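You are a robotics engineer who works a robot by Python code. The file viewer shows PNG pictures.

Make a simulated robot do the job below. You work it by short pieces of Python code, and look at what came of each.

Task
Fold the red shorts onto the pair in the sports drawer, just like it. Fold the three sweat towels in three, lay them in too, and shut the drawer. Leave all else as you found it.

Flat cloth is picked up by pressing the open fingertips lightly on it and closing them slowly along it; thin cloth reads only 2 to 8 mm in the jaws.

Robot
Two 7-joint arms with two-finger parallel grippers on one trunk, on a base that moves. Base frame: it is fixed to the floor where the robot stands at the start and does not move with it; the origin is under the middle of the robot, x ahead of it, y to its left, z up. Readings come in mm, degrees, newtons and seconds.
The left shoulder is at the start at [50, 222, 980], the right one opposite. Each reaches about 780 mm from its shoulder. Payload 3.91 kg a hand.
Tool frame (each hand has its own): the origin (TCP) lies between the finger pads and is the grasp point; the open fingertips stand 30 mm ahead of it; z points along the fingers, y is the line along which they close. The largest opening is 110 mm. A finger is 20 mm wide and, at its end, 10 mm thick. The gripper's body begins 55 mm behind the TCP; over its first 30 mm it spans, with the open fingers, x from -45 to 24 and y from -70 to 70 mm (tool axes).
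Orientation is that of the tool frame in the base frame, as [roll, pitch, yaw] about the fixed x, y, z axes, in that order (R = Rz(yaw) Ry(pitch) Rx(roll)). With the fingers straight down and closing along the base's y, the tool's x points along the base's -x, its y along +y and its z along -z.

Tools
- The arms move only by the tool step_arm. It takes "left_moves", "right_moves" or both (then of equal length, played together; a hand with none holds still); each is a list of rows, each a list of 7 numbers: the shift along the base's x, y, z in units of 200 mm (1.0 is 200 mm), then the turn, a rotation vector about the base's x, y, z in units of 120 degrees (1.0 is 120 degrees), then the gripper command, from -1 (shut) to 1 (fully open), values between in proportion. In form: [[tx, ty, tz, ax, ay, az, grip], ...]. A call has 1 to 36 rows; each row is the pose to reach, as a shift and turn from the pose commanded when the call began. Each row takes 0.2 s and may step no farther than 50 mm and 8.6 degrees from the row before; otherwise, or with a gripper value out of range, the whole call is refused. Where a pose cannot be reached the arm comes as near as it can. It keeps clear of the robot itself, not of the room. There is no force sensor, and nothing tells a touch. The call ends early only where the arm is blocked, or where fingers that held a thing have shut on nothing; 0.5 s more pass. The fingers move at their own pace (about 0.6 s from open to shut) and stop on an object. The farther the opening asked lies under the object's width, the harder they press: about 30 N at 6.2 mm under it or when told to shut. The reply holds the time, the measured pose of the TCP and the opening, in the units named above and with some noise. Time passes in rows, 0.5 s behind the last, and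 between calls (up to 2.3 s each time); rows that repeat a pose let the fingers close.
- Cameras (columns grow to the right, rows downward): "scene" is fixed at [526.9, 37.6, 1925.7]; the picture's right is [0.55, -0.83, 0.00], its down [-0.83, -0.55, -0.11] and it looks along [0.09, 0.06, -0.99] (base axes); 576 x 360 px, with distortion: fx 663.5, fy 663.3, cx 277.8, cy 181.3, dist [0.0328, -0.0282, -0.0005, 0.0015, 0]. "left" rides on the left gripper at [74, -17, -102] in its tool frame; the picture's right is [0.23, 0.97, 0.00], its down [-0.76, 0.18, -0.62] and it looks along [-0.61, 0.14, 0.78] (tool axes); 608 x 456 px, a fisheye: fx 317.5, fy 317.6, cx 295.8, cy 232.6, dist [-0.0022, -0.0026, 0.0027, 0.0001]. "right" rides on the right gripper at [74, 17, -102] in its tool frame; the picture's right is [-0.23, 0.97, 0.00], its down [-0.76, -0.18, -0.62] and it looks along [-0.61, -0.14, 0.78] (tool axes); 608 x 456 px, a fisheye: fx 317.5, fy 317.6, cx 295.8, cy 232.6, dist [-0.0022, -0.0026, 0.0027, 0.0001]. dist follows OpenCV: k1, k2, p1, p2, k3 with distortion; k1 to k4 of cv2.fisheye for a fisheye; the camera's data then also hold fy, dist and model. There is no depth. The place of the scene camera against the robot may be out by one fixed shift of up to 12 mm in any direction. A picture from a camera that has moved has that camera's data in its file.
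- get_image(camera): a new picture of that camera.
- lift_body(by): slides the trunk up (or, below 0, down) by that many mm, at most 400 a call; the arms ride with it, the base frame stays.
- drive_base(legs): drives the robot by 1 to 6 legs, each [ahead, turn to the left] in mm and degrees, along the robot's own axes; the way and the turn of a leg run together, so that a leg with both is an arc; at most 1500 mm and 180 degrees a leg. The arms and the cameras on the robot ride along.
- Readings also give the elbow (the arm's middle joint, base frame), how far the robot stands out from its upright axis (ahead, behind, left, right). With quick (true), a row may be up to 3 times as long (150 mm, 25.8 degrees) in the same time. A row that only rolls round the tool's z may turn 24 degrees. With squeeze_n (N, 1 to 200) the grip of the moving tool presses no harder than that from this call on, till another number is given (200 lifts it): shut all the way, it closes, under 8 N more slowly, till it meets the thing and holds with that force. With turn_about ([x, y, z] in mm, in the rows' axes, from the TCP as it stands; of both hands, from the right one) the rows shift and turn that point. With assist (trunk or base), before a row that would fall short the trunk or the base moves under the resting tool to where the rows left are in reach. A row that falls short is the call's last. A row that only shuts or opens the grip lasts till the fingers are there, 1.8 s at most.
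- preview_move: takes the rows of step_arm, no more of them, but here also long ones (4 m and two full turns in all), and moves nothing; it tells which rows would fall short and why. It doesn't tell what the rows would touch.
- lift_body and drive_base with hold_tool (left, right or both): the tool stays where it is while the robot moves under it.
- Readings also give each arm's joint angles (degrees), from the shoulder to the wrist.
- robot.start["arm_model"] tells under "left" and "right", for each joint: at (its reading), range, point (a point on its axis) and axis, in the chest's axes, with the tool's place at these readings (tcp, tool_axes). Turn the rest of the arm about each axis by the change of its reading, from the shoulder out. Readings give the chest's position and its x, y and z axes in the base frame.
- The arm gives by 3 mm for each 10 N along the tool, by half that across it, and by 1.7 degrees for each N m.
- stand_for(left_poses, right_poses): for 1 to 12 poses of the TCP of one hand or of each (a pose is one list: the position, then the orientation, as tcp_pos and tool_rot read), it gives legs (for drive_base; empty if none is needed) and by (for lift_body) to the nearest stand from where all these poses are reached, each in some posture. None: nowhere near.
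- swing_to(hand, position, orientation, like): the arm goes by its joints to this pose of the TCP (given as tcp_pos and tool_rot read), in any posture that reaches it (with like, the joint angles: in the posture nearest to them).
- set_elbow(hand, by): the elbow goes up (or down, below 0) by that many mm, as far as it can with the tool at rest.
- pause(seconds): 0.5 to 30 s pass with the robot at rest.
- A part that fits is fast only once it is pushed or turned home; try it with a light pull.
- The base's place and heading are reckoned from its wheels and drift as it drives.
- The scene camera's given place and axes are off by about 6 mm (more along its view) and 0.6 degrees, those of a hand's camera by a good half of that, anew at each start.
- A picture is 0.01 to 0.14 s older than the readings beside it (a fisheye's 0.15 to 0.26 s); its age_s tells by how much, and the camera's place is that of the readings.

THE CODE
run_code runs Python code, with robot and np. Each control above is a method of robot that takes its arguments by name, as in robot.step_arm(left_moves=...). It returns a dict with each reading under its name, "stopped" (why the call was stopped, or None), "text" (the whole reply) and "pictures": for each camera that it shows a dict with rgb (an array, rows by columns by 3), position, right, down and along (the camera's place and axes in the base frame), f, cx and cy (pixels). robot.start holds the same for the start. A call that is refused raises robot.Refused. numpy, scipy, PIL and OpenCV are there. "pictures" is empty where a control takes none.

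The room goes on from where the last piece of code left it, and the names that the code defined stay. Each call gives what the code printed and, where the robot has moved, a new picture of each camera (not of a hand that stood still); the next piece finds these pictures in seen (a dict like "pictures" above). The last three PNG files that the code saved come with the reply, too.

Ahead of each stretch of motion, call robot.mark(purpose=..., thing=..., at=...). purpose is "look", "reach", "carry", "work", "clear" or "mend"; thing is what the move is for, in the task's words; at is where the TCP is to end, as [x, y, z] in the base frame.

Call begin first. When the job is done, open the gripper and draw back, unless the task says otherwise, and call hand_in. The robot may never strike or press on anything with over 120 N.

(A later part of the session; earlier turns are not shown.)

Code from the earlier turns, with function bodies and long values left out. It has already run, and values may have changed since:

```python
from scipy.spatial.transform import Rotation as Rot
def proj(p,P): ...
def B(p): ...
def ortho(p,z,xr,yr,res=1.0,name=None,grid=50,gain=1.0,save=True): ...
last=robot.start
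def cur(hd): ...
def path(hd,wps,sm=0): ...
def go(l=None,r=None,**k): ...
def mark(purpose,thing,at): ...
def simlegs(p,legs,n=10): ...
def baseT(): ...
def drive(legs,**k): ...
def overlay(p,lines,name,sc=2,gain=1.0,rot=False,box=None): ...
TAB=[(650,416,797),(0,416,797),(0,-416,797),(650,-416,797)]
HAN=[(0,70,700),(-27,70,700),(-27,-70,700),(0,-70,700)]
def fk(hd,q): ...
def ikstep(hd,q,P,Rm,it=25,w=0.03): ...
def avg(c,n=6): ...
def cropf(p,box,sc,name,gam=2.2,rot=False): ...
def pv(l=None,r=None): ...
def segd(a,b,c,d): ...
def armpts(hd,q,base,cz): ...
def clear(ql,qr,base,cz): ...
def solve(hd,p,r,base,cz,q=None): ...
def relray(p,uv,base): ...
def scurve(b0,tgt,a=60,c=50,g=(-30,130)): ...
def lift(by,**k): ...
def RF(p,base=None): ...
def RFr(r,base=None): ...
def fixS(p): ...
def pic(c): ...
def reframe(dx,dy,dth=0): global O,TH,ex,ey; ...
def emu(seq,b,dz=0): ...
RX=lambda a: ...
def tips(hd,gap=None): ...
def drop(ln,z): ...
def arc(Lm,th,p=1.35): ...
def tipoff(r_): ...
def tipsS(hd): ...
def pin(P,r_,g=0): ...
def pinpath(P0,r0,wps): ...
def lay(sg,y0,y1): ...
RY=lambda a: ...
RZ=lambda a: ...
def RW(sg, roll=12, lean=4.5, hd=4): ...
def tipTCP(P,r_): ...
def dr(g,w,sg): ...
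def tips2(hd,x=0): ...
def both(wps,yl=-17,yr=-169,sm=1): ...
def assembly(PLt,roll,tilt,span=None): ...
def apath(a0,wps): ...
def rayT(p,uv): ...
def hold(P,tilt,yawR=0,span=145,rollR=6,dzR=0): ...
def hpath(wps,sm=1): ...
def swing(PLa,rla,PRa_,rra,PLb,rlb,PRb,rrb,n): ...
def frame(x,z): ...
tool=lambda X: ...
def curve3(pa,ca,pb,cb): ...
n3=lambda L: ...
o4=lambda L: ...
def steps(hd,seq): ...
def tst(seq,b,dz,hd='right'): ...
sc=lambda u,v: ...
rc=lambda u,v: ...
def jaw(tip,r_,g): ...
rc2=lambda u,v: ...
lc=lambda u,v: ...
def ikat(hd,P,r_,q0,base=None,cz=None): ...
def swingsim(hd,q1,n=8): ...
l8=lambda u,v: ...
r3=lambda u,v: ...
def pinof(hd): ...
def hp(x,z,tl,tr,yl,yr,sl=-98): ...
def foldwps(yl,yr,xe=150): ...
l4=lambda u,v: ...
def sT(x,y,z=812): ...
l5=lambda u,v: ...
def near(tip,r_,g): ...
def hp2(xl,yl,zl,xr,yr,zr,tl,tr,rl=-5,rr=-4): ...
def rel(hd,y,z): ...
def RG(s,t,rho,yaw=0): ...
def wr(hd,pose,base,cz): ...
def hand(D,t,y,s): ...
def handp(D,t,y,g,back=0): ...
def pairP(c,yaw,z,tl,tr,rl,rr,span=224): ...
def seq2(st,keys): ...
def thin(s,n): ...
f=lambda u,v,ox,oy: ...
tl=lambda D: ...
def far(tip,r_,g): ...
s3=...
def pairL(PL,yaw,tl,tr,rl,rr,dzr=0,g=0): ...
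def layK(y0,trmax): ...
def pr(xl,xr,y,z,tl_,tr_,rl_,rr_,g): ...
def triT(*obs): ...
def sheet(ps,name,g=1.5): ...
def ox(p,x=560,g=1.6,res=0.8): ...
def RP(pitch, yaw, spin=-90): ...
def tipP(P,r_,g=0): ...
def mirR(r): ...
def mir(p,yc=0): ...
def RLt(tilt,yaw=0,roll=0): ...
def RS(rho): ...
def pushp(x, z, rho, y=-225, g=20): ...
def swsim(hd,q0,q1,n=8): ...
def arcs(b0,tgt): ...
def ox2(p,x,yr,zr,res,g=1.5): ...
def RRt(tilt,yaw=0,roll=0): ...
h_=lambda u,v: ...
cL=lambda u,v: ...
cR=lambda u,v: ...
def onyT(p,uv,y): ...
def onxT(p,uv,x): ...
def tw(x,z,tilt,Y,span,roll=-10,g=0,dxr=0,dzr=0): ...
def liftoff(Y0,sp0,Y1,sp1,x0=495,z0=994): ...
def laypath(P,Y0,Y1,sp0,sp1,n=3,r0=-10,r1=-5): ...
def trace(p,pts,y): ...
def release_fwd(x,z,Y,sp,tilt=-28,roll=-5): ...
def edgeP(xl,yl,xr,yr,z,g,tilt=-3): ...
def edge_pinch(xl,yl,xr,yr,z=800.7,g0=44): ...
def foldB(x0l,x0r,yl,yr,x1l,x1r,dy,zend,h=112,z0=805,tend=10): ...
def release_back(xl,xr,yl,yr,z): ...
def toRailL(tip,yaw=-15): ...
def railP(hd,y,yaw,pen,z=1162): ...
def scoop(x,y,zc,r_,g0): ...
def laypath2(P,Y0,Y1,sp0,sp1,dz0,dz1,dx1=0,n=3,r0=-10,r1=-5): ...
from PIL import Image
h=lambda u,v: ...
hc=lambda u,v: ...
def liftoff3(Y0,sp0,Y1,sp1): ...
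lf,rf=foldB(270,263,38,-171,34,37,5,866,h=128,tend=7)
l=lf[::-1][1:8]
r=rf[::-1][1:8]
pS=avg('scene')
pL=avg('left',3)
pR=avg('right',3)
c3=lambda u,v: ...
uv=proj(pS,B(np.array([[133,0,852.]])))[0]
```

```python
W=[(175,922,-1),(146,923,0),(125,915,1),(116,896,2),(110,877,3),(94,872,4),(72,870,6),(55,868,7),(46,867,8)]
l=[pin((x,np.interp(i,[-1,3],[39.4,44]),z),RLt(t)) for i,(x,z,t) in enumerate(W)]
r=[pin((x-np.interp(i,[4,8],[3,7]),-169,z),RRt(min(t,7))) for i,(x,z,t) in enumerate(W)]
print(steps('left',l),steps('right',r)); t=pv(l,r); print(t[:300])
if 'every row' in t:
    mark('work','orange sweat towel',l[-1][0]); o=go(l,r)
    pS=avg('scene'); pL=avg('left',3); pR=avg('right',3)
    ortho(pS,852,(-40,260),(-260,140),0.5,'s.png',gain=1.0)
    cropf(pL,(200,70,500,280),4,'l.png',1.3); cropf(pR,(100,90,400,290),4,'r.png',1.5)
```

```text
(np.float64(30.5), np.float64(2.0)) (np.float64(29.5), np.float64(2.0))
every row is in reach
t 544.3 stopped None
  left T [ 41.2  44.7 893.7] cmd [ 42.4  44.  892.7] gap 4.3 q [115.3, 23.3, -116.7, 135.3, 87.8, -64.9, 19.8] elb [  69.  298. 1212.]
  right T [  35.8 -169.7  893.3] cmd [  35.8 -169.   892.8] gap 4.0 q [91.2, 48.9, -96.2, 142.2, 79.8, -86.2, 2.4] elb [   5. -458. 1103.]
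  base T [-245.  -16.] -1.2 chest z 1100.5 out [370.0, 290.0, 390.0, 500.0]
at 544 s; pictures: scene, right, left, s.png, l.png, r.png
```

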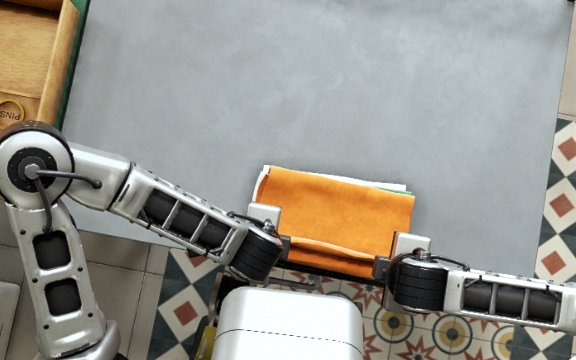

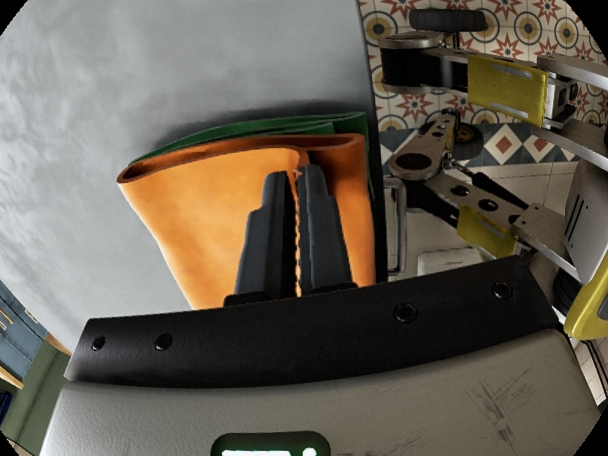

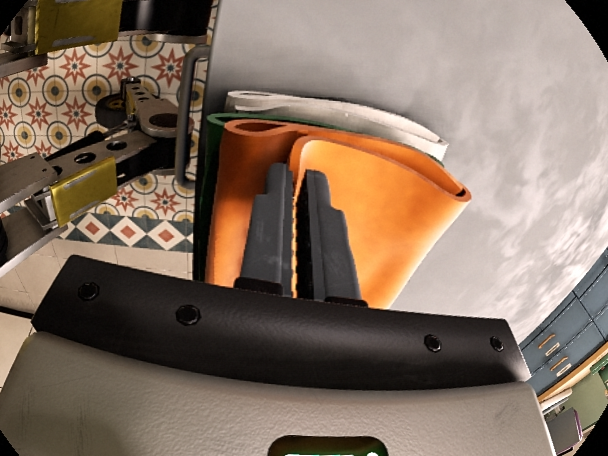

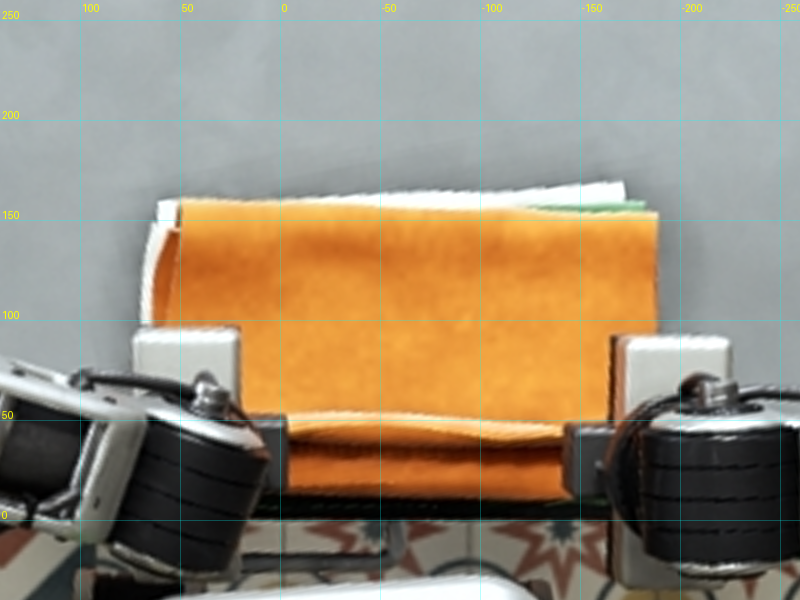

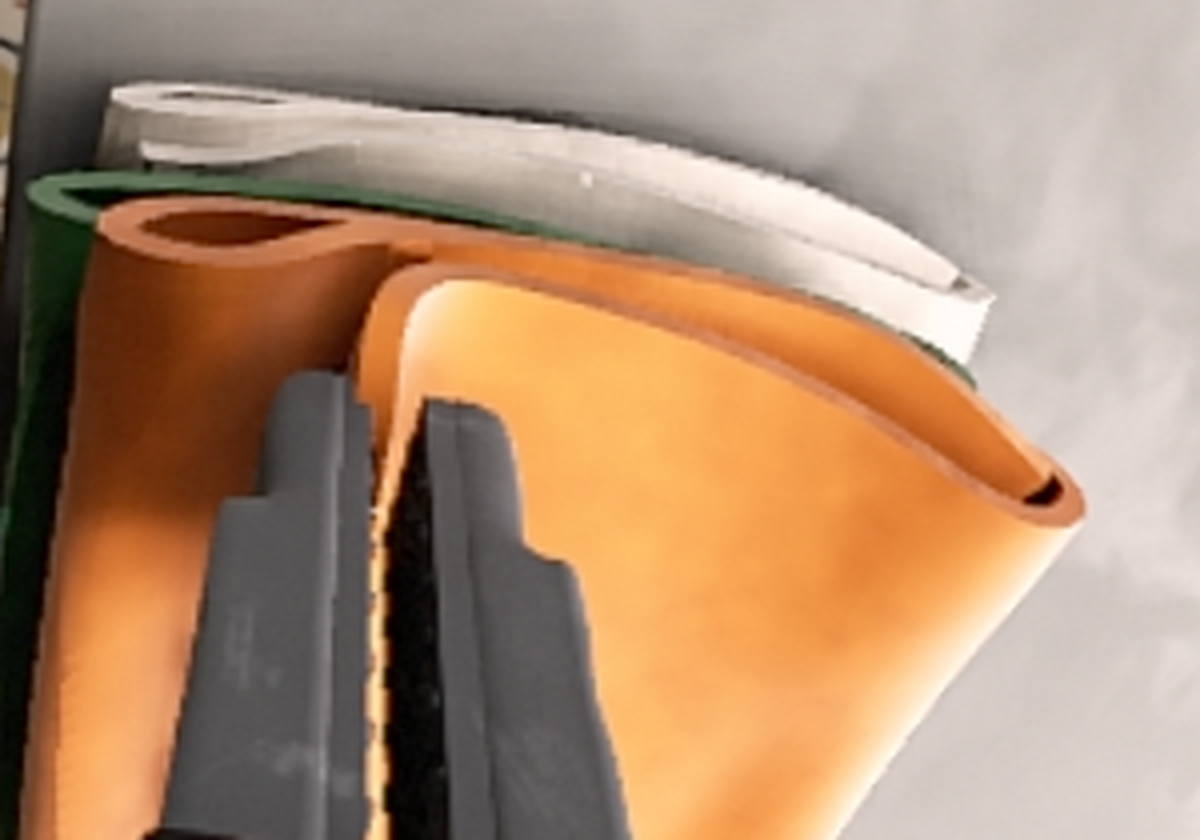

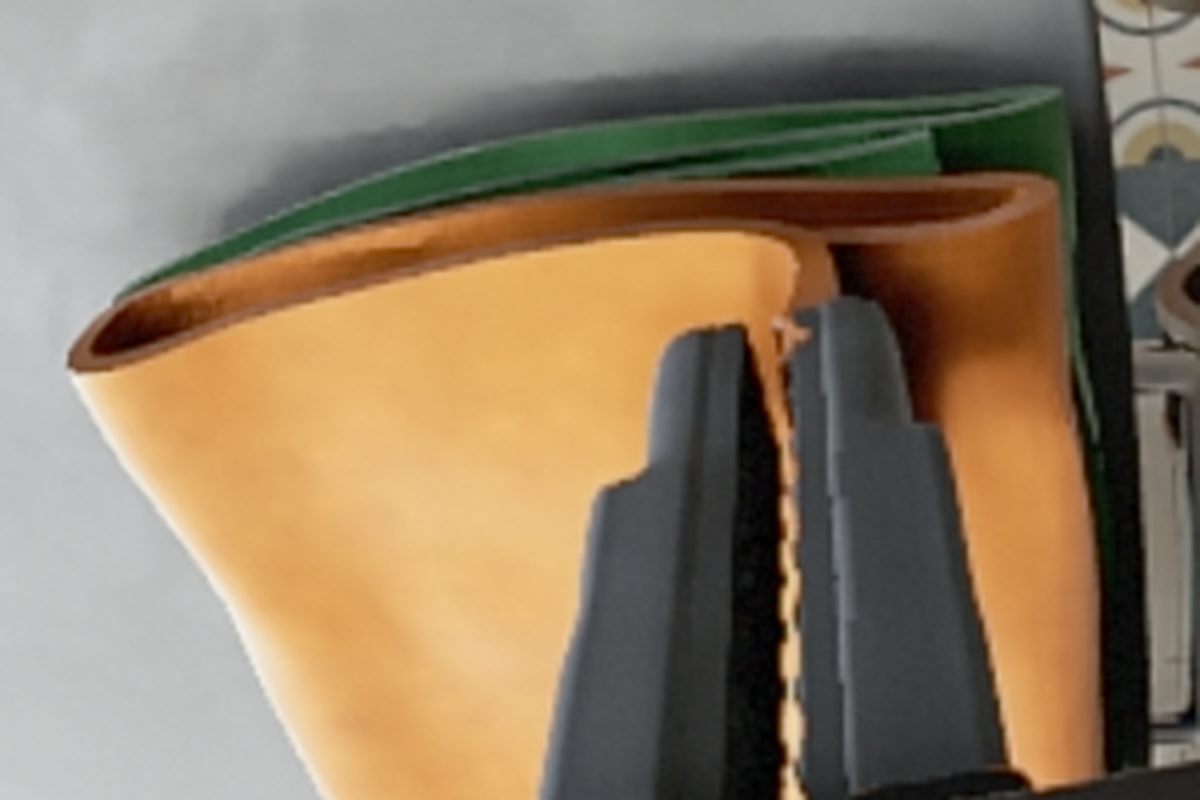

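```python
lr=[pin((x,44,z),RLt(t),g) for x,z,t,g in [(43,867,8,0),(38,868,7,14),(28,870,4,22),(15,872,0,24),(1,876,-4,24),(-6,892,-5,24),(-2,925,-3,30)]]
rr=[pin((x,-169,z),RRt(t),g) for x,z,t,g in [(36,867,6,0),(32,868,4,14),(23,870,1,22),(12,872,-3,24),(0,876,-7,24),(-6,892,-8,24),(-2,925,-5,30)]]
print(steps('left',lr),steps('right',rr)); t=pv(lr,rr); print(t[:300])
if 'every row' in t:
    mark('clear','orange sweat towel',lr[-1][0]); o=go(lr,rr)
    pS=avg('scene'); pL=avg('left',3); pR=avg('right',3)
    ortho(pS,852,(-40,260),(-260,140),0.5,'s.png',gain=1.0)
    cropf(pL,(200,40,560,300),3,'l.png',1.3); cropf(pR,(40,60,400,320),3,'r.png',1.5)
```

```text
(np.float64(33.2), np.float64(4.0)) (np.float64(33.3), np.float64(4.0))
every row is in reach
t 546.3 stopped None
  left T [ -1.8  45.3 952.1] cmd [-6.00e-01  4.40e+01  9.51e+02] gap 30.2 q [119.3, 27.2, -105.8, 135.9, 110.8, -70.4, 12.1] elb [  52.  316. 1231.]
  right T [ 6.000e-01 -1.700e+02  9.515e+02] cmd [ 3.000e-01 -1.690e+02  9.509e+02] gap 29.9 q [97.2, 49.0, -86.9, 141.2, 104.6, -91.5, 1.3] elb [   3. -459. 1129.]
  base T [-245.  -16.] -1.2 chest z 1101.5 out [360.0, 290.0, 400.0, 490.0]
at 546 s; pictures: scene, right, left, s.png, l.png, r.png
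```

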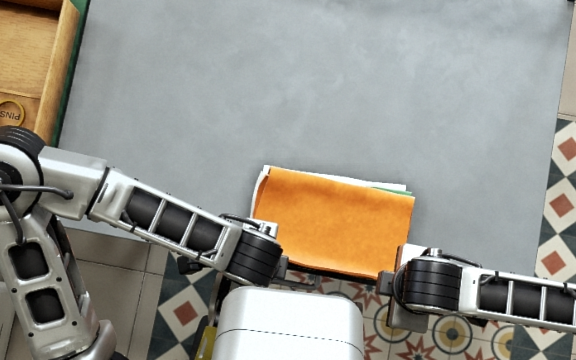

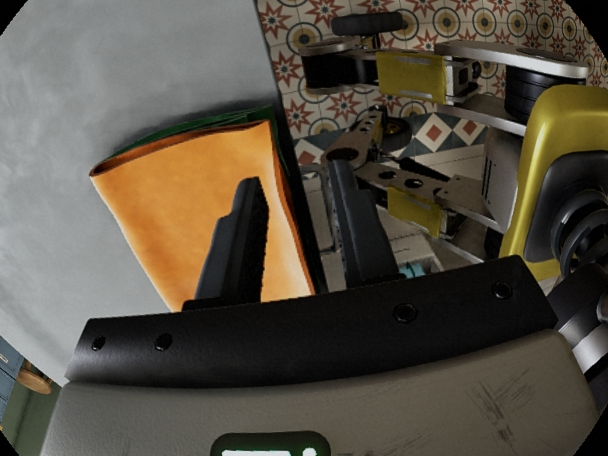

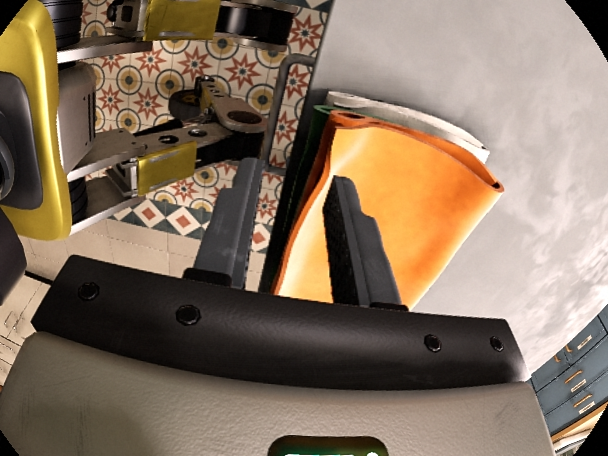

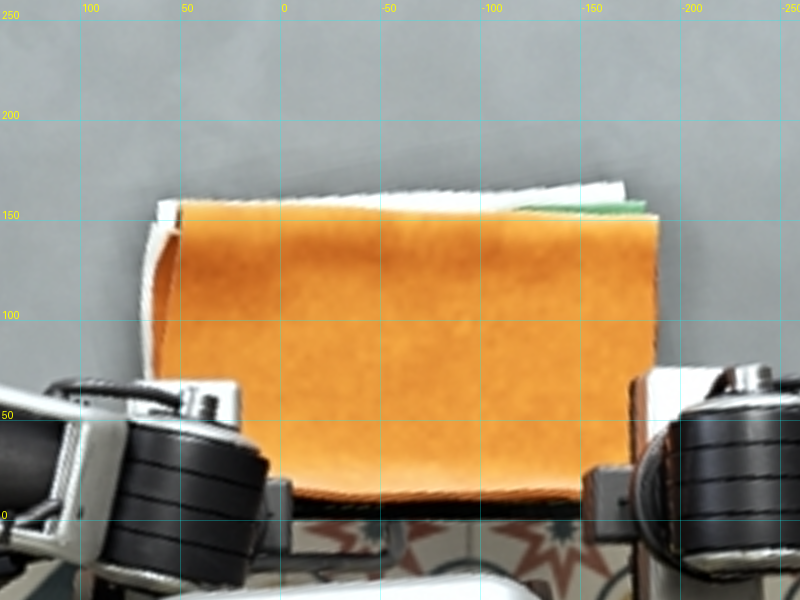

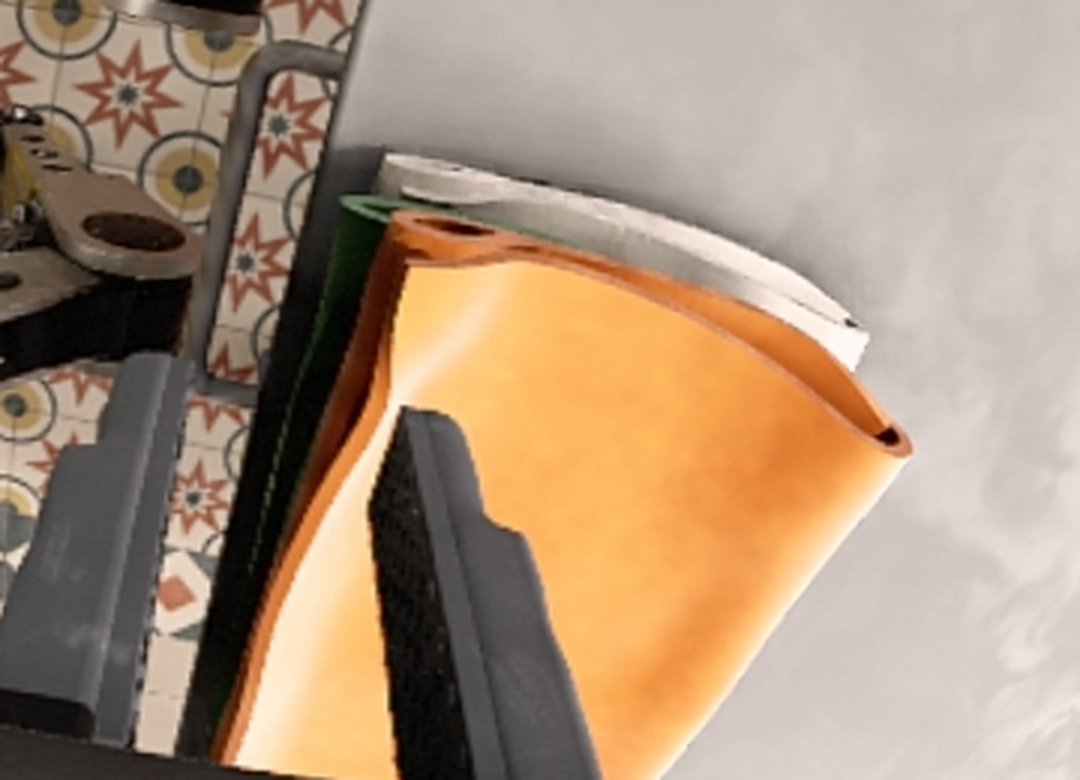

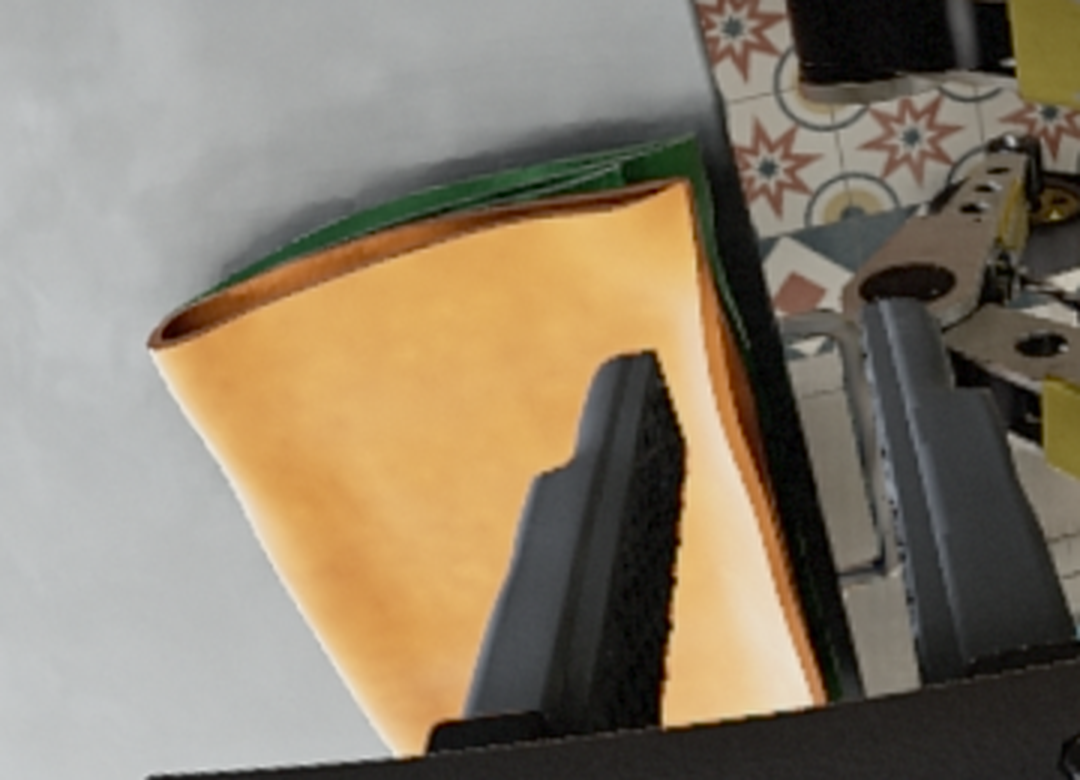

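```python
print('s3',[(p[0].round(0).tolist(),p[2]) for p in s3] if isinstance(s3,list) else s3)
print(TAB,HAN)
for k in ['Sdr','Ldr','Rdr']:
    Image.fromarray(globals()[k]['rgb']).resize((globals()[k]['rgb'].shape[1]*2,globals()[k]['rgb'].shape[0]*2),Image.LANCZOS).save(k+'.png')
```

```text
s3 [([-422.0, 5.0, 713.0], 24), ([-425.0, 5.0, 718.0], 24), ([-434.0, -1.0, 737.0], 24), ([-436.0, -30.0, 764.0], 28), ([-430.0, -55.0, 795.0], 34), ([-404.0, -71.0, 824.0], 40), ([-364.0, -75.0, 848.0], 46), ([-320.0, -75.0, 860.0], 50)]
[(650, 416, 797), (0, 416, 797), (0, -416, 797), (650, -416, 797)] [(0, 70, 700), (-27, 70, 700), (-27, -70, 700), (0, -70, 700)]
at 546 s; pictures: Sdr.png, Ldr.png, Rdr.png
```

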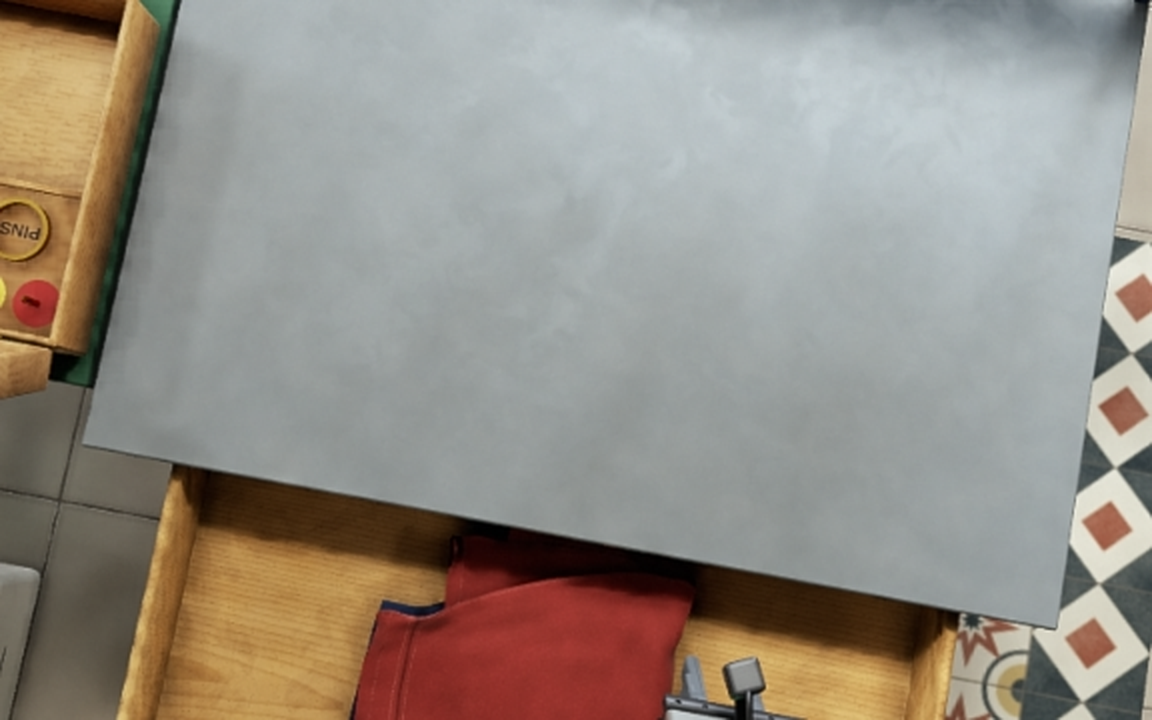

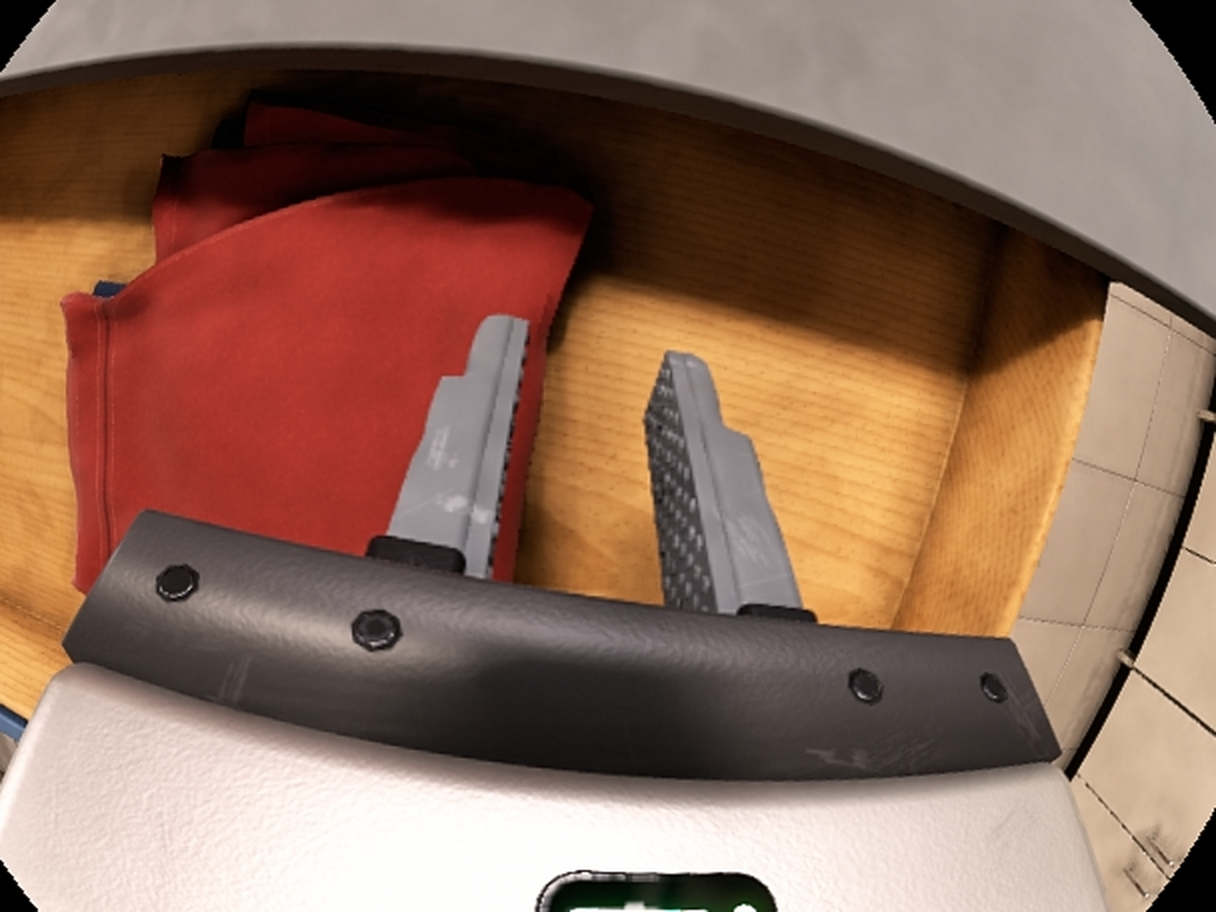

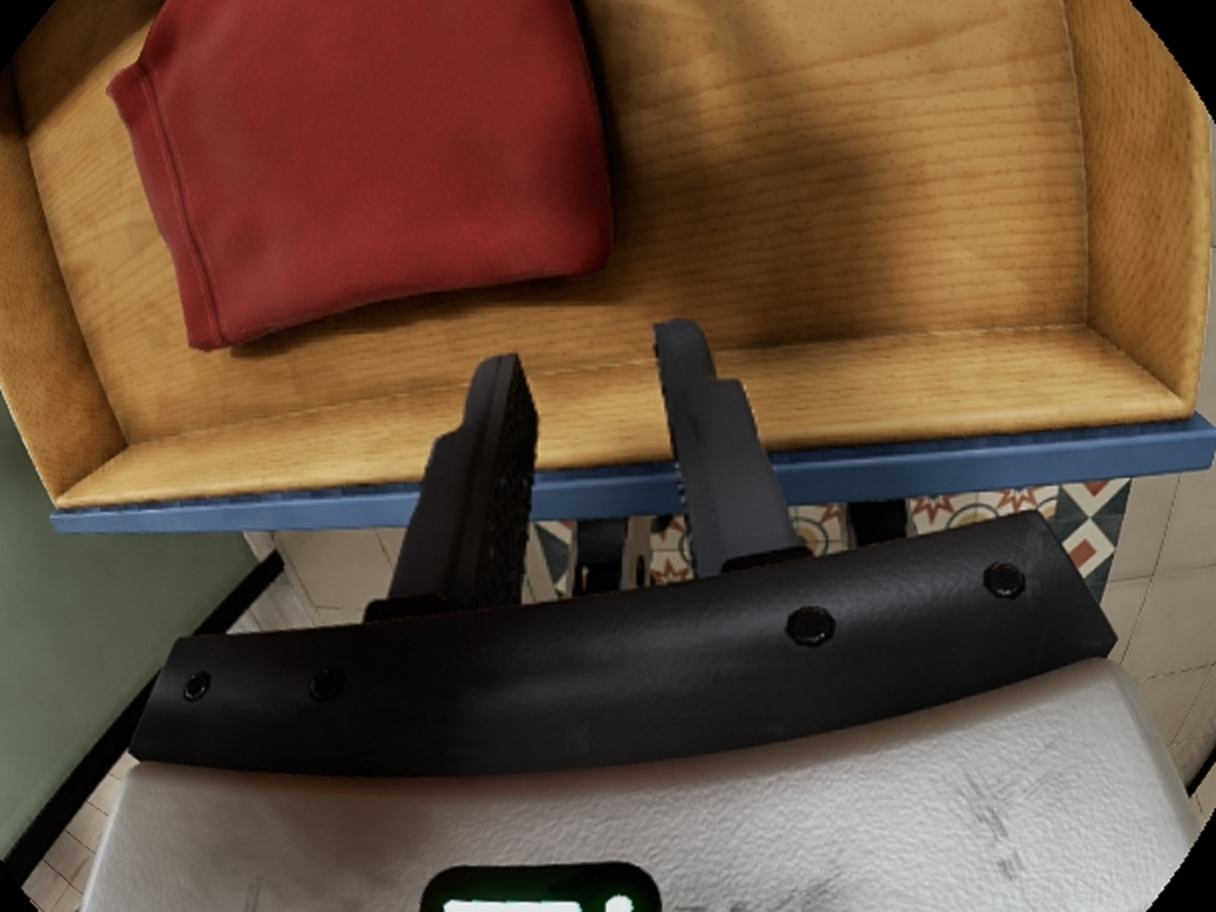

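```python
def SP(C,psi,t,sp,rl,rr,g=0):
    "both hands on the stack's edge; C = middle between the fingertips"
    C=np.array(C,float); d=RZ(psi).apply([0,sp/2,0])
    return tipP(C+d,RG(-90,t,rl,psi),g),tipP(C-d,RG(90,t,rr,psi),g)
def transfer(sp,rl,rr,xc,tend=45):
    key=[((55,-61,812),0,60),((-5,-61,825),0,60),((-30,-70,880),-8,45),((-80,-120,930),-35,30),((-130,-200,915),-65,22),((xc,-290,860),-90,20),((xc,-290,800),-90,22),((xc,-255,745),-90,35),((xc,-225,715),-90,tend)]
    L=[];R_=[]
    for (C0,p0,t0),(C1,p1,t1) in zip(key[:-1],key[1:]):
        for s in(0.25,0.5,0.75,1):
            a,b=SP(np.array(C0)+(np.array(C1)-C0)*s,p0+(p1-p0)*s,t0+(t1-t0)*s,sp,rl,rr); L.append(a);R_.append(b)
    return L,R_
def simboth(L,R_,base,cz,ql,qr):
    Rz=Rot.from_euler('z',base[2],degrees=True); c=np.array([base[0],base[1],cz]); w=0; cl=1e9; out=[]
    for i,(a,b) in enumerate(zip(L,R_)):
        it=60 if i==0 else 20
        ql,e1,r1,_=ikstep('left',ql,Rz.inv().apply(a[0]-c),(Rz.inv()*a[1]).as_matrix(),it)
        qr,e2,r2,_=ikstep('right',qr,Rz.inv().apply(b[0]-c),(Rz.inv()*b[1]).as_matrix(),it)
        w=max(w,e1+3*r1,e2+3*r2); k=clear(ql,qr,base,cz); cl=min(cl,k); out.append((ql.round(0),qr.round(0),round(k),round(e1+3*r1),round(e2+3*r2)))
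    return round(w),round(cl),out
ql0=last['left_joint angles']; qr0=last['right_joint angles']
for base in[(-670,-160,0),(-670,-100,0),(-670,-40,0),(-680,-100,-10),(-680,-40,-10)]:
  for sp,rl_,rr_,xc in[(150,20,10,-160),(150,10,0,-170),(170,20,10,-150)]:
    L,R_=transfer(sp,rl_,rr_,xc); w,cl,out=simboth(L,R_,base,1101,ql0,qr0)
    print(base,sp,rl_,rr_,'err',w,'clear',cl,'end',out[-1][0],out[-1][1],'reach',[max(wr(hd,p,base,1101)[0] for p in s) for hd,s in(('left',L),('right',R_))])
```

```text
(-670, -160, 0) 150 20 10 err 0 clear 71 end [  56.   11.  -76.   55.   85.  -33. -145.] [  73.  -10. -118.   63.   67. -103.   77.] reach [546, 545]
(-670, -160, 0) 150 10 0 err 0 clear 63 end [  56.    6.  -67.   45.   93.  -47. -160.] [  73.  -12. -117.   54.   75. -104.   72.] reach [565, 558]
(-670, -160, 0) 170 20 10 err 0 clear 74 end [  56.    7.  -71.   46.   89.  -35. -154.] [  73.  -10. -118.   63.   67. -103.   77.] reach [563, 541]
(-670, -100, 0) 150 20 10 err 0 clear 72 end [  57.    0.  -76.   45.   83.  -32. -144.] [  75.    2. -118.   76.   64. -103.   79.] reach [579, 525]
(-670, -100, 0) 150 10 0 err 33 clear 65 end [  58.   -5.  -67.   32.   92.  -45. -161.] [  76.   -1. -118.   68.   74. -103.   76.] reach [597, 534]
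(-670, -100, 0) 170 20 10 err 50 clear 76 end [  58.   -5.  -73.   33.   91.  -33. -156.] [  75.    1. -118.   76.   64. -103.   79.] reach [595, 523]
(-670, -40, 0) 150 20 10 err 149 clear 70 end [  60.  -15.  -80.   25.   95.  -29. -153.] [  74.   13. -116.   85.   57. -103.   78.] reach [615, 512]
(-670, -40, 0) 150 10 0 err 78 clear 58 end [  60.  -23.  -41.   11.   68.  -45. -165.] [  76.   10. -117.   78.   69. -102.   75.] reach [632, 516]
(-670, -40, 0) 170 20 10 err 130 clear 73 end [  62.  -20.  -80.   13.  107.  -30. -165.] [  74.   13. -116.   85.   57. -103.   78.] reach [630, 510]
(-680, -100, -10) 150 20 10 err 0 clear 84 end [  57.   16.  -80.   59.   77.  -27. -128.] [  71.  -11. -115.   61.   57. -101.   67.] reach [550, 571]
(-680, -100, -10) 150 10 0 err 0 clear 75 end [  55.   13.  -69.   51.   90.  -42. -149.] [  71.  -15. -115.   50.   67. -103.   62.] reach [567, 580]
(-680, -100, -10) 170 20 10 err 0 clear 91 end [  57.   13.  -75.   51.   83.  -30. -139.] [  71.  -11. -115.   61.   57. -101.   67.] reach [565, 569]
(-680, -40, -10) 150 20 10 err 2 clear 79 end [  59.    5.  -81.   47.   79.  -26. -129.] [  73.    0. -114.   71.   54. -101.   67.] reach [587, 558]
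(-680, -40, -10) 150 10 0 err 24 clear 69 end [  56.   -1.  -61.   36.   83.  -43. -152.] [  74.   -4. -116.   62.   65. -102.   64.] reach [603, 563]
(-680, -40, -10) 170 20 10 err 18 clear 82 end [  60.    0.  -76.   36.   87.  -28. -143.] [  73.   -0. -114.   71.   54. -101.   67.] reach [602, 557]
at 546 s; pictures: none, as the robot has not moved
```

```python
rng=np.random.default_rng(0)
def sols(hd,pose,base,cz,qs):
    Rz=Rot.from_euler('z',base[2],degrees=True); c=np.array([base[0],base[1],cz]); out=[]
    for q0 in qs:
        q,e,r_,_=ikstep(hd,q0,Rz.inv().apply(pose[0]-c),(Rz.inv()*pose[1]).as_matrix(),30,w=0.0)
        if e+3*r_<2: out.append(q)
    return out
QL=[[56,11,-76,55,85,-33,-145],[80,15,-110,55,90,-40,-120],[95,12,-130,55,110,-45,-120]]
QR=[[73,-10,-118,63,67,-103,77],[55,0,-80,63,30,-103,77],[85,-10,-135,63,75,-103,77]]
for base in[(-670,-160,0),(-680,-110,-10),(-690,-80,-20)]:
  for sp,rl_,rr_,xc,t in[(150,20,10,-165,45),(150,20,10,-165,30),(190,20,10,-160,45),(190,20,10,-160,30),(170,15,15,-160,38),(190,25,20,-150,38)]:
    a,b=SP((xc,-225,715),-90,t,sp,rl_,rr_)
    A=sols('left',a,base,1101,QL); Bq=sols('right',b,base,1101,QR)
    cl=[[round(clear(x,y,base,1101)) for y in Bq] for x in A]
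    print(base,sp,rl_,rr_,t,cl,'j6R',[round(y[5]) for y in Bq],'reach',wr('left',a,base,1101)[0],wr('right',b,base,1101)[0])
```

```text
(-670, -160, 0) 150 20 10 45 [[72, 72, 72], [79, 79, 79], [82, 82, 82]] j6R [-103, -113, -97] reach 533 516
(-670, -160, 0) 150 20 10 30 [[81, 81, 81], [87, 87, 87], [89, 89, 89]] j6R [-94, -112, -86] reach 532 475
(-670, -160, 0) 190 20 10 45 [[87, 87, 87], [96, 96, 96], [100, 100, 100]] j6R [-105, -113, -97] reach 554 507
(-670, -160, 0) 190 20 10 30 [[100, 100, 100], [106, 106, 106], [109, 109, 109]] j6R [-95, -114, -86] reach 553 465
(-670, -160, 0) 170 15 15 38 [[106, 106, 106], [115, 115, 115], [119, 119, 119]] j6R [-99, -112, -91] reach 557 481
(-670, -160, 0) 190 25 20 38 [[112, 112, 112], [123, 123, 123], [127, 127, 127]] j6R [-98, -112, -90] reach 549 469
(-680, -110, -10) 150 20 10 45 [[84, 84, 84], [92, 92, 92], [94, 94, 94]] j6R [-99, -112, -93] reach 521 526
(-680, -110, -10) 150 20 10 30 [[91, 91, 91], [96, 96, 96], [96, 96, 96]] j6R [-90, -107, -83] reach 523 490
(-680, -110, -10) 190 20 10 45 [[105, 105, 105], [113, 113, 113], [117, 117, 117]] j6R [-101, -114, -94] reach 541 515
(-680, -110, -10) 190 20 10 30 [[114, 114, 114], [120, 120, 120], [122, 122, 122]] j6R [-91, -108, -83] reach 544 479
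(-680, -110, -10) 170 15 15 38 [[125, 125, 125], [132, 132, 132], [136, 136, 136]] j6R [-95, -110, -87] reach 545 491
(-680, -110, -10) 190 25 20 38 [[130, 130, 130], [139, 139, 139], [142, 142, 142]] j6R [-94, -109, -86] reach 539 478
(-690, -80, -20) 150 20 10 45 [[93, 93, 93], [99, 99, 99], [102, 102, 102]] j6R [-97, -104, -97] reach 505 550
(-690, -80, -20) 150 20 10 30 [[97, 97, 97], [101, 101, 101], [101, 101, 101]] j6R [-87, -100, -80] reach 508 518
(-690, -80, -20) 190 20 10 45 [[118, 118, 118], [127, 127, 127], [129, 129, 129]] j6R [-96, -107, -95] reach 525 538
(-690, -80, -20) 190 20 10 30 [[125, 125, 125], [130, 130, 130], [131, 131, 131]] j6R [-88, -102, -81] reach 528 506
(-690, -80, -20) 170 15 15 38 [[137, 137, 137], [145, 145, 145], [147, 147, 147]] j6R [-90, -102, -84] reach 528 516
(-690, -80, -20) 190 25 20 38 [[141, 141, 141], [150, 150, 150], [152, 152, 152]] j6R [-88, -101, -82] reach 523 501
at 546 s; pictures: none, as the robot has not moved
```

```python
def pullseq(Dm=395,y=5):
    return [handp(0,68,y,44,45),handp(0,68,y,44,0)]+[handp(D,np.interp(D,[0,Dm],[68,34]),y,32,0) for D in np.linspace(0,Dm,9)]
cands=[(-660,-110,-8),(-675,-110,-8),(-670,-130,-6),(-665,-140,-8),(-675,-150,0)]
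for b in cands:
    ps=pullseq(); 
    lw=[(np.array([-300,40,900.]),RLt(30),40)]+ps
    rw=[(np.array([-300,-220,930.]),RRt(30),40)]*len(lw)
    print(b,'PULL:',pv(emu(lw,b),emu(rw,b))[:260])
    L,R_=transfer(170,20,15,-150,40)
    pre=SP((-100,-61,850),0,50,170,20,15)
    L=[pre[0]]+L[:-1][::1][:34]+[L[-1]]; R_=[pre[1]]+R_[:-1][:34]+[R_[-1]]
    print('   MOVE:',pv(emu(L,b),emu(R_,b))[:420])
```

```text
(-660, -110, -8) PULL: left hand would fall short: row 1, 2, 12 (row 1: joint 4 at its end (1 is at the shoulder); short by 91.0 mm and 18.0 degrees; no clear posture reaches the last pose from here; it does with the base -100.0 mm ahead and 0.0 to the left; it does with the tool tu
   MOVE: every row is in reach
(-675, -110, -8) PULL: left hand would fall short: row 1, 12 (row 1: joint 4 at its end (1 is at the shoulder); short by 72.0 mm and 14.0 degrees; no clear posture reaches the last pose from here; it does with the base -100.0 mm ahead and 0.0 to the left; it does with the tool turne
   MOVE: every row is in reach
(-670, -130, -6) PULL: left hand would fall short: row 1, 12 (row 1: joint 4 at its end (1 is at the shoulder); short by 85.0 mm and 15.0 degrees; no clear posture reaches the last pose from here; it does with the base -100.0 mm ahead and 0.0 to the left; it does with the tool turne
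   MOVE: every row is in reach
(-665, -140, -8) PULL: left hand would fall short: row 1, 2, 12 (row 1: joint 4 at its end (1 is at the shoulder); short by 117.0 mm and 20.0 degrees; no clear posture reaches the last pose from here; it does with the base -100.0 mm ahead and 0.0 to the left; it does with the tool t
   MOVE: every row is in reach
(-675, -150, 0) PULL: every row is in reach
   MOVE: every row is in reach
at 546 s; pictures: scene
```

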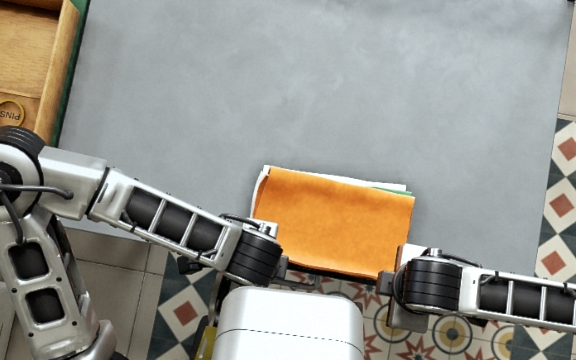

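```python
b=(-675,-150,0)
for sp in(60,100,130,150,170):
    L,R_=transfer(sp,20,15,-150,40)
    pre=SP((-100,-61,850),0,50,170,20,15); L=[pre[0]]+L[:34]+[L[-1]]; R_=[pre[1]]+R_[:34]+[R_[-1]]
    w,cl,out=simboth(L,R_,b,1101,ql0,qr0)
    print(sp,cl,pv(emu(L,b),emu(R_,b))[:260])
for b in[(-690,-130,-5),(-690,-150,-5),(-700,-140,-8),(-685,-130,-3)]:
    lw=[(np.array([-230,40,880.]),RLt(35),40)]+pullseq(); rw=[(np.array([-300,-260,930.]),RRt(20),40)]*len(lw)
    print(b,'PULL:',pv(emu(lw,b),emu(rw,b))[:200])
    L,R_=transfer(170,20,15,-150,40); L=[pre[0]]+L[:34]+[L[-1]]; R_=[pre[1]]+R_[:34]+[R_[-1]]
    w,cl,out=simboth(L,R_,b,1101,ql0,qr0)
    print('   MOVE:',cl,[max(wr(hd,p,b,1101)[0] for p in s) for hd,s in(('left',L),('right',R_))],pv(emu(L,b),emu(R_,b))[:200])
```

```text
60 30 left hand would fall short: row 2 (row 2: the arm would meet the other arm; short by 48.0 mm and 4.0 degrees; another posture of the arm reaches the last pose; with assist the robot looks for a place from which the rows are in reach)
right hand would fall shor
100 57 left hand would fall short: row 21, 22, 23, 24, 25, 26, 27, 28, 29, 30, 31, 32, 33, 34 (row 21: the arm would meet the other arm; short by 15.0 mm and 3.0 degrees; another posture of the arm reaches the last pose; with assist the robot looks for a place from w
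130 74 every row is in reach
150 83 every row is in reach
170 91 every row is in reach
(-690, -130, -5) PULL: every row is in reach
   MOVE: 94 [576, 566] every row is in reach
(-690, -150, -5) PULL: every row is in reach
   MOVE: 93 [566, 572] every row is in reach
(-700, -140, -8) PULL: every row is in reach
   MOVE: 95 [568, 589] right hand would fall short: row 2 (row 2: the arm is stretched; short by 8.0 mm and 0.0 degrees; another posture of the arm reaches the last pose; with assist the robot looks for a place from which t
(-685, -130, -3) PULL: every row is in reach
   MOVE: 92 [580, 554] every row is in reach
at 546 s; pictures: scene
```

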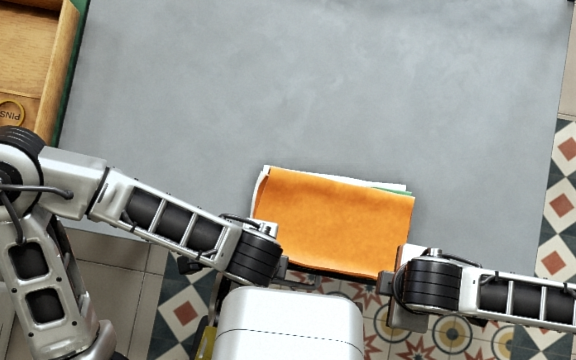

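```python
tgt=(-682,-150,-3); legs=arcs(baseT(),tgt); print(legs)
trk=simlegs(baseT(),legs); print(np.round(trk[::max(1,len(trk)//8)],0))
pe=pinof('left')[0]
mark('reach','sports drawer',(-430,-100,950)); o=drive(legs)
pS=avg('scene',3); pL=avg('left',3); pR=avg('right',3)
for hd in('left','right'): print(hd,cur(hd)[0].round(0))
```

```text
[[-232.8, 37.4], [-232.8, -39.2]]
[[-268.  -16.    3.]
 [-315.  -21.   10.]
 [-360.  -32.   18.]
 [-403.  -49.   25.]
 [-444.  -72.   32.]
 [-482.  -98.   32.]
 [-523. -120.   24.]
 [-567. -136.   17.]
 [-612. -147.    9.]
 [-659. -151.    1.]]
t 550.4 stopped None
  left T [-427.9  -94.   951.9] cmd [-427.9  -94.   951.9] gap 30.2 q [119.3, 27.2, -105.7, 135.8, 110.8, -70.5, 12.1] elb [-363.  174. 1230.]
  right T [-434.8 -308.7  951.7] cmd [-434.8 -308.7  951.7] gap 29.9 q [98.8, 48.9, -88.2, 141.1, 105.1, -90.6, 1.2] elb [-445. -597. 1134.]
  base T [-677. -146.] -3.5 chest z 1100.9 out [360.0, 290.0, 400.0, 490.0]
left [-428.  -94.  952.]
right [-435. -309.  952.]
at 550 s; pictures: scene, right, left
```

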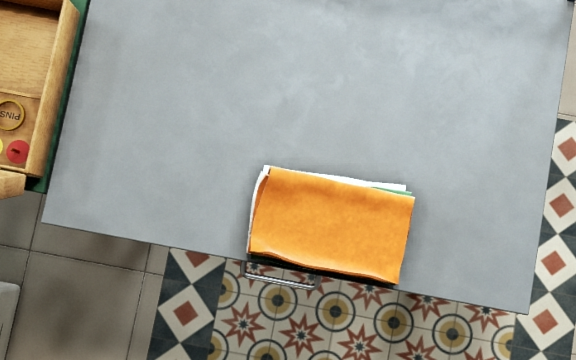

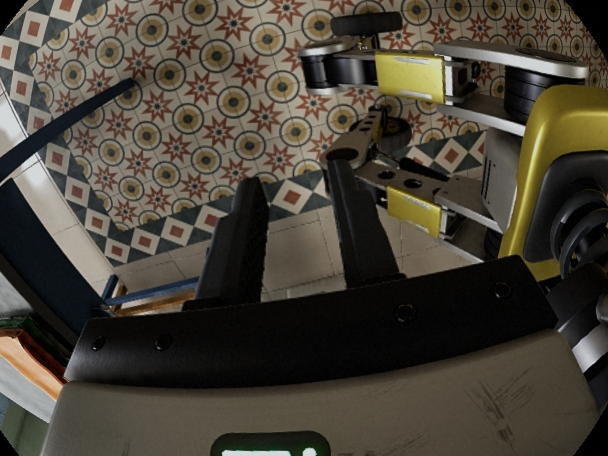

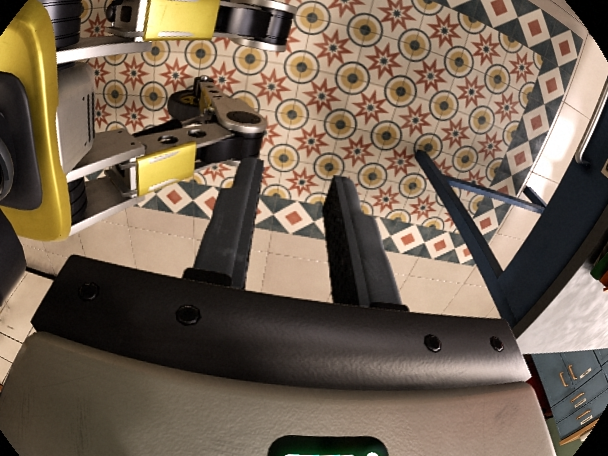

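```python
ortho(pS,850,(-60,220),(-240,120),0.4,'st.png',gain=1.0)
l=path('left',[(np.array([-300,-40,880.]),RLt(28),40,4),(*handp(0,68,5,44,60),7)],2)
pre=SP((-10,-61,905),0,50,170,20,15,90)
r=path('right',[(np.array([-280,-260,960.]),RG(90,20,6),50,5),(*pre[1],7)],2)
print(steps('left',l),steps('right',r)); t=pv(l,r); print(t[:300])
if 'every row' in t:
    mark('reach','sports drawer',l[-1][0]); o=go(l,r)
    pS=avg('scene',4); pL=avg('left',3); pR=avg('right',3)
    overlay(pS,tips2('right')+tips2('left')+[TAB,HAN],'s.png',3,1.3,box=(150,130,450,360))
    overlay(pL,tips2('left')+[TAB,HAN],'l.png',2,1.5)
```

```text
(np.float64(39.1), np.float64(7.8)) (np.float64(38.9), np.float64(5.2))
every row is in reach
t 553.5 stopped None
  left T [-94.9   4.5 729.1] cmd [-94.2   5.  729.3] gap 43.2 q [69.7, 31.0, -122.2, 85.0, -14.7, -61.2, 37.4] elb [-360.  193.  999.]
  right T [ -32.8 -154.4  923.8] cmd [ -32.2 -153.8  923.6] gap 90.4 q [85.7, 11.4, -94.9, 71.2, 46.7, -46.1, -21.5] elb [-348. -431. 1077.]
  base T [-677. -146.] -3.5 chest z 1100.4 out [700.0, 290.0, 440.0, 320.0]
at 554 s; pictures: scene, right, left, st.png, s.png, l.png
```

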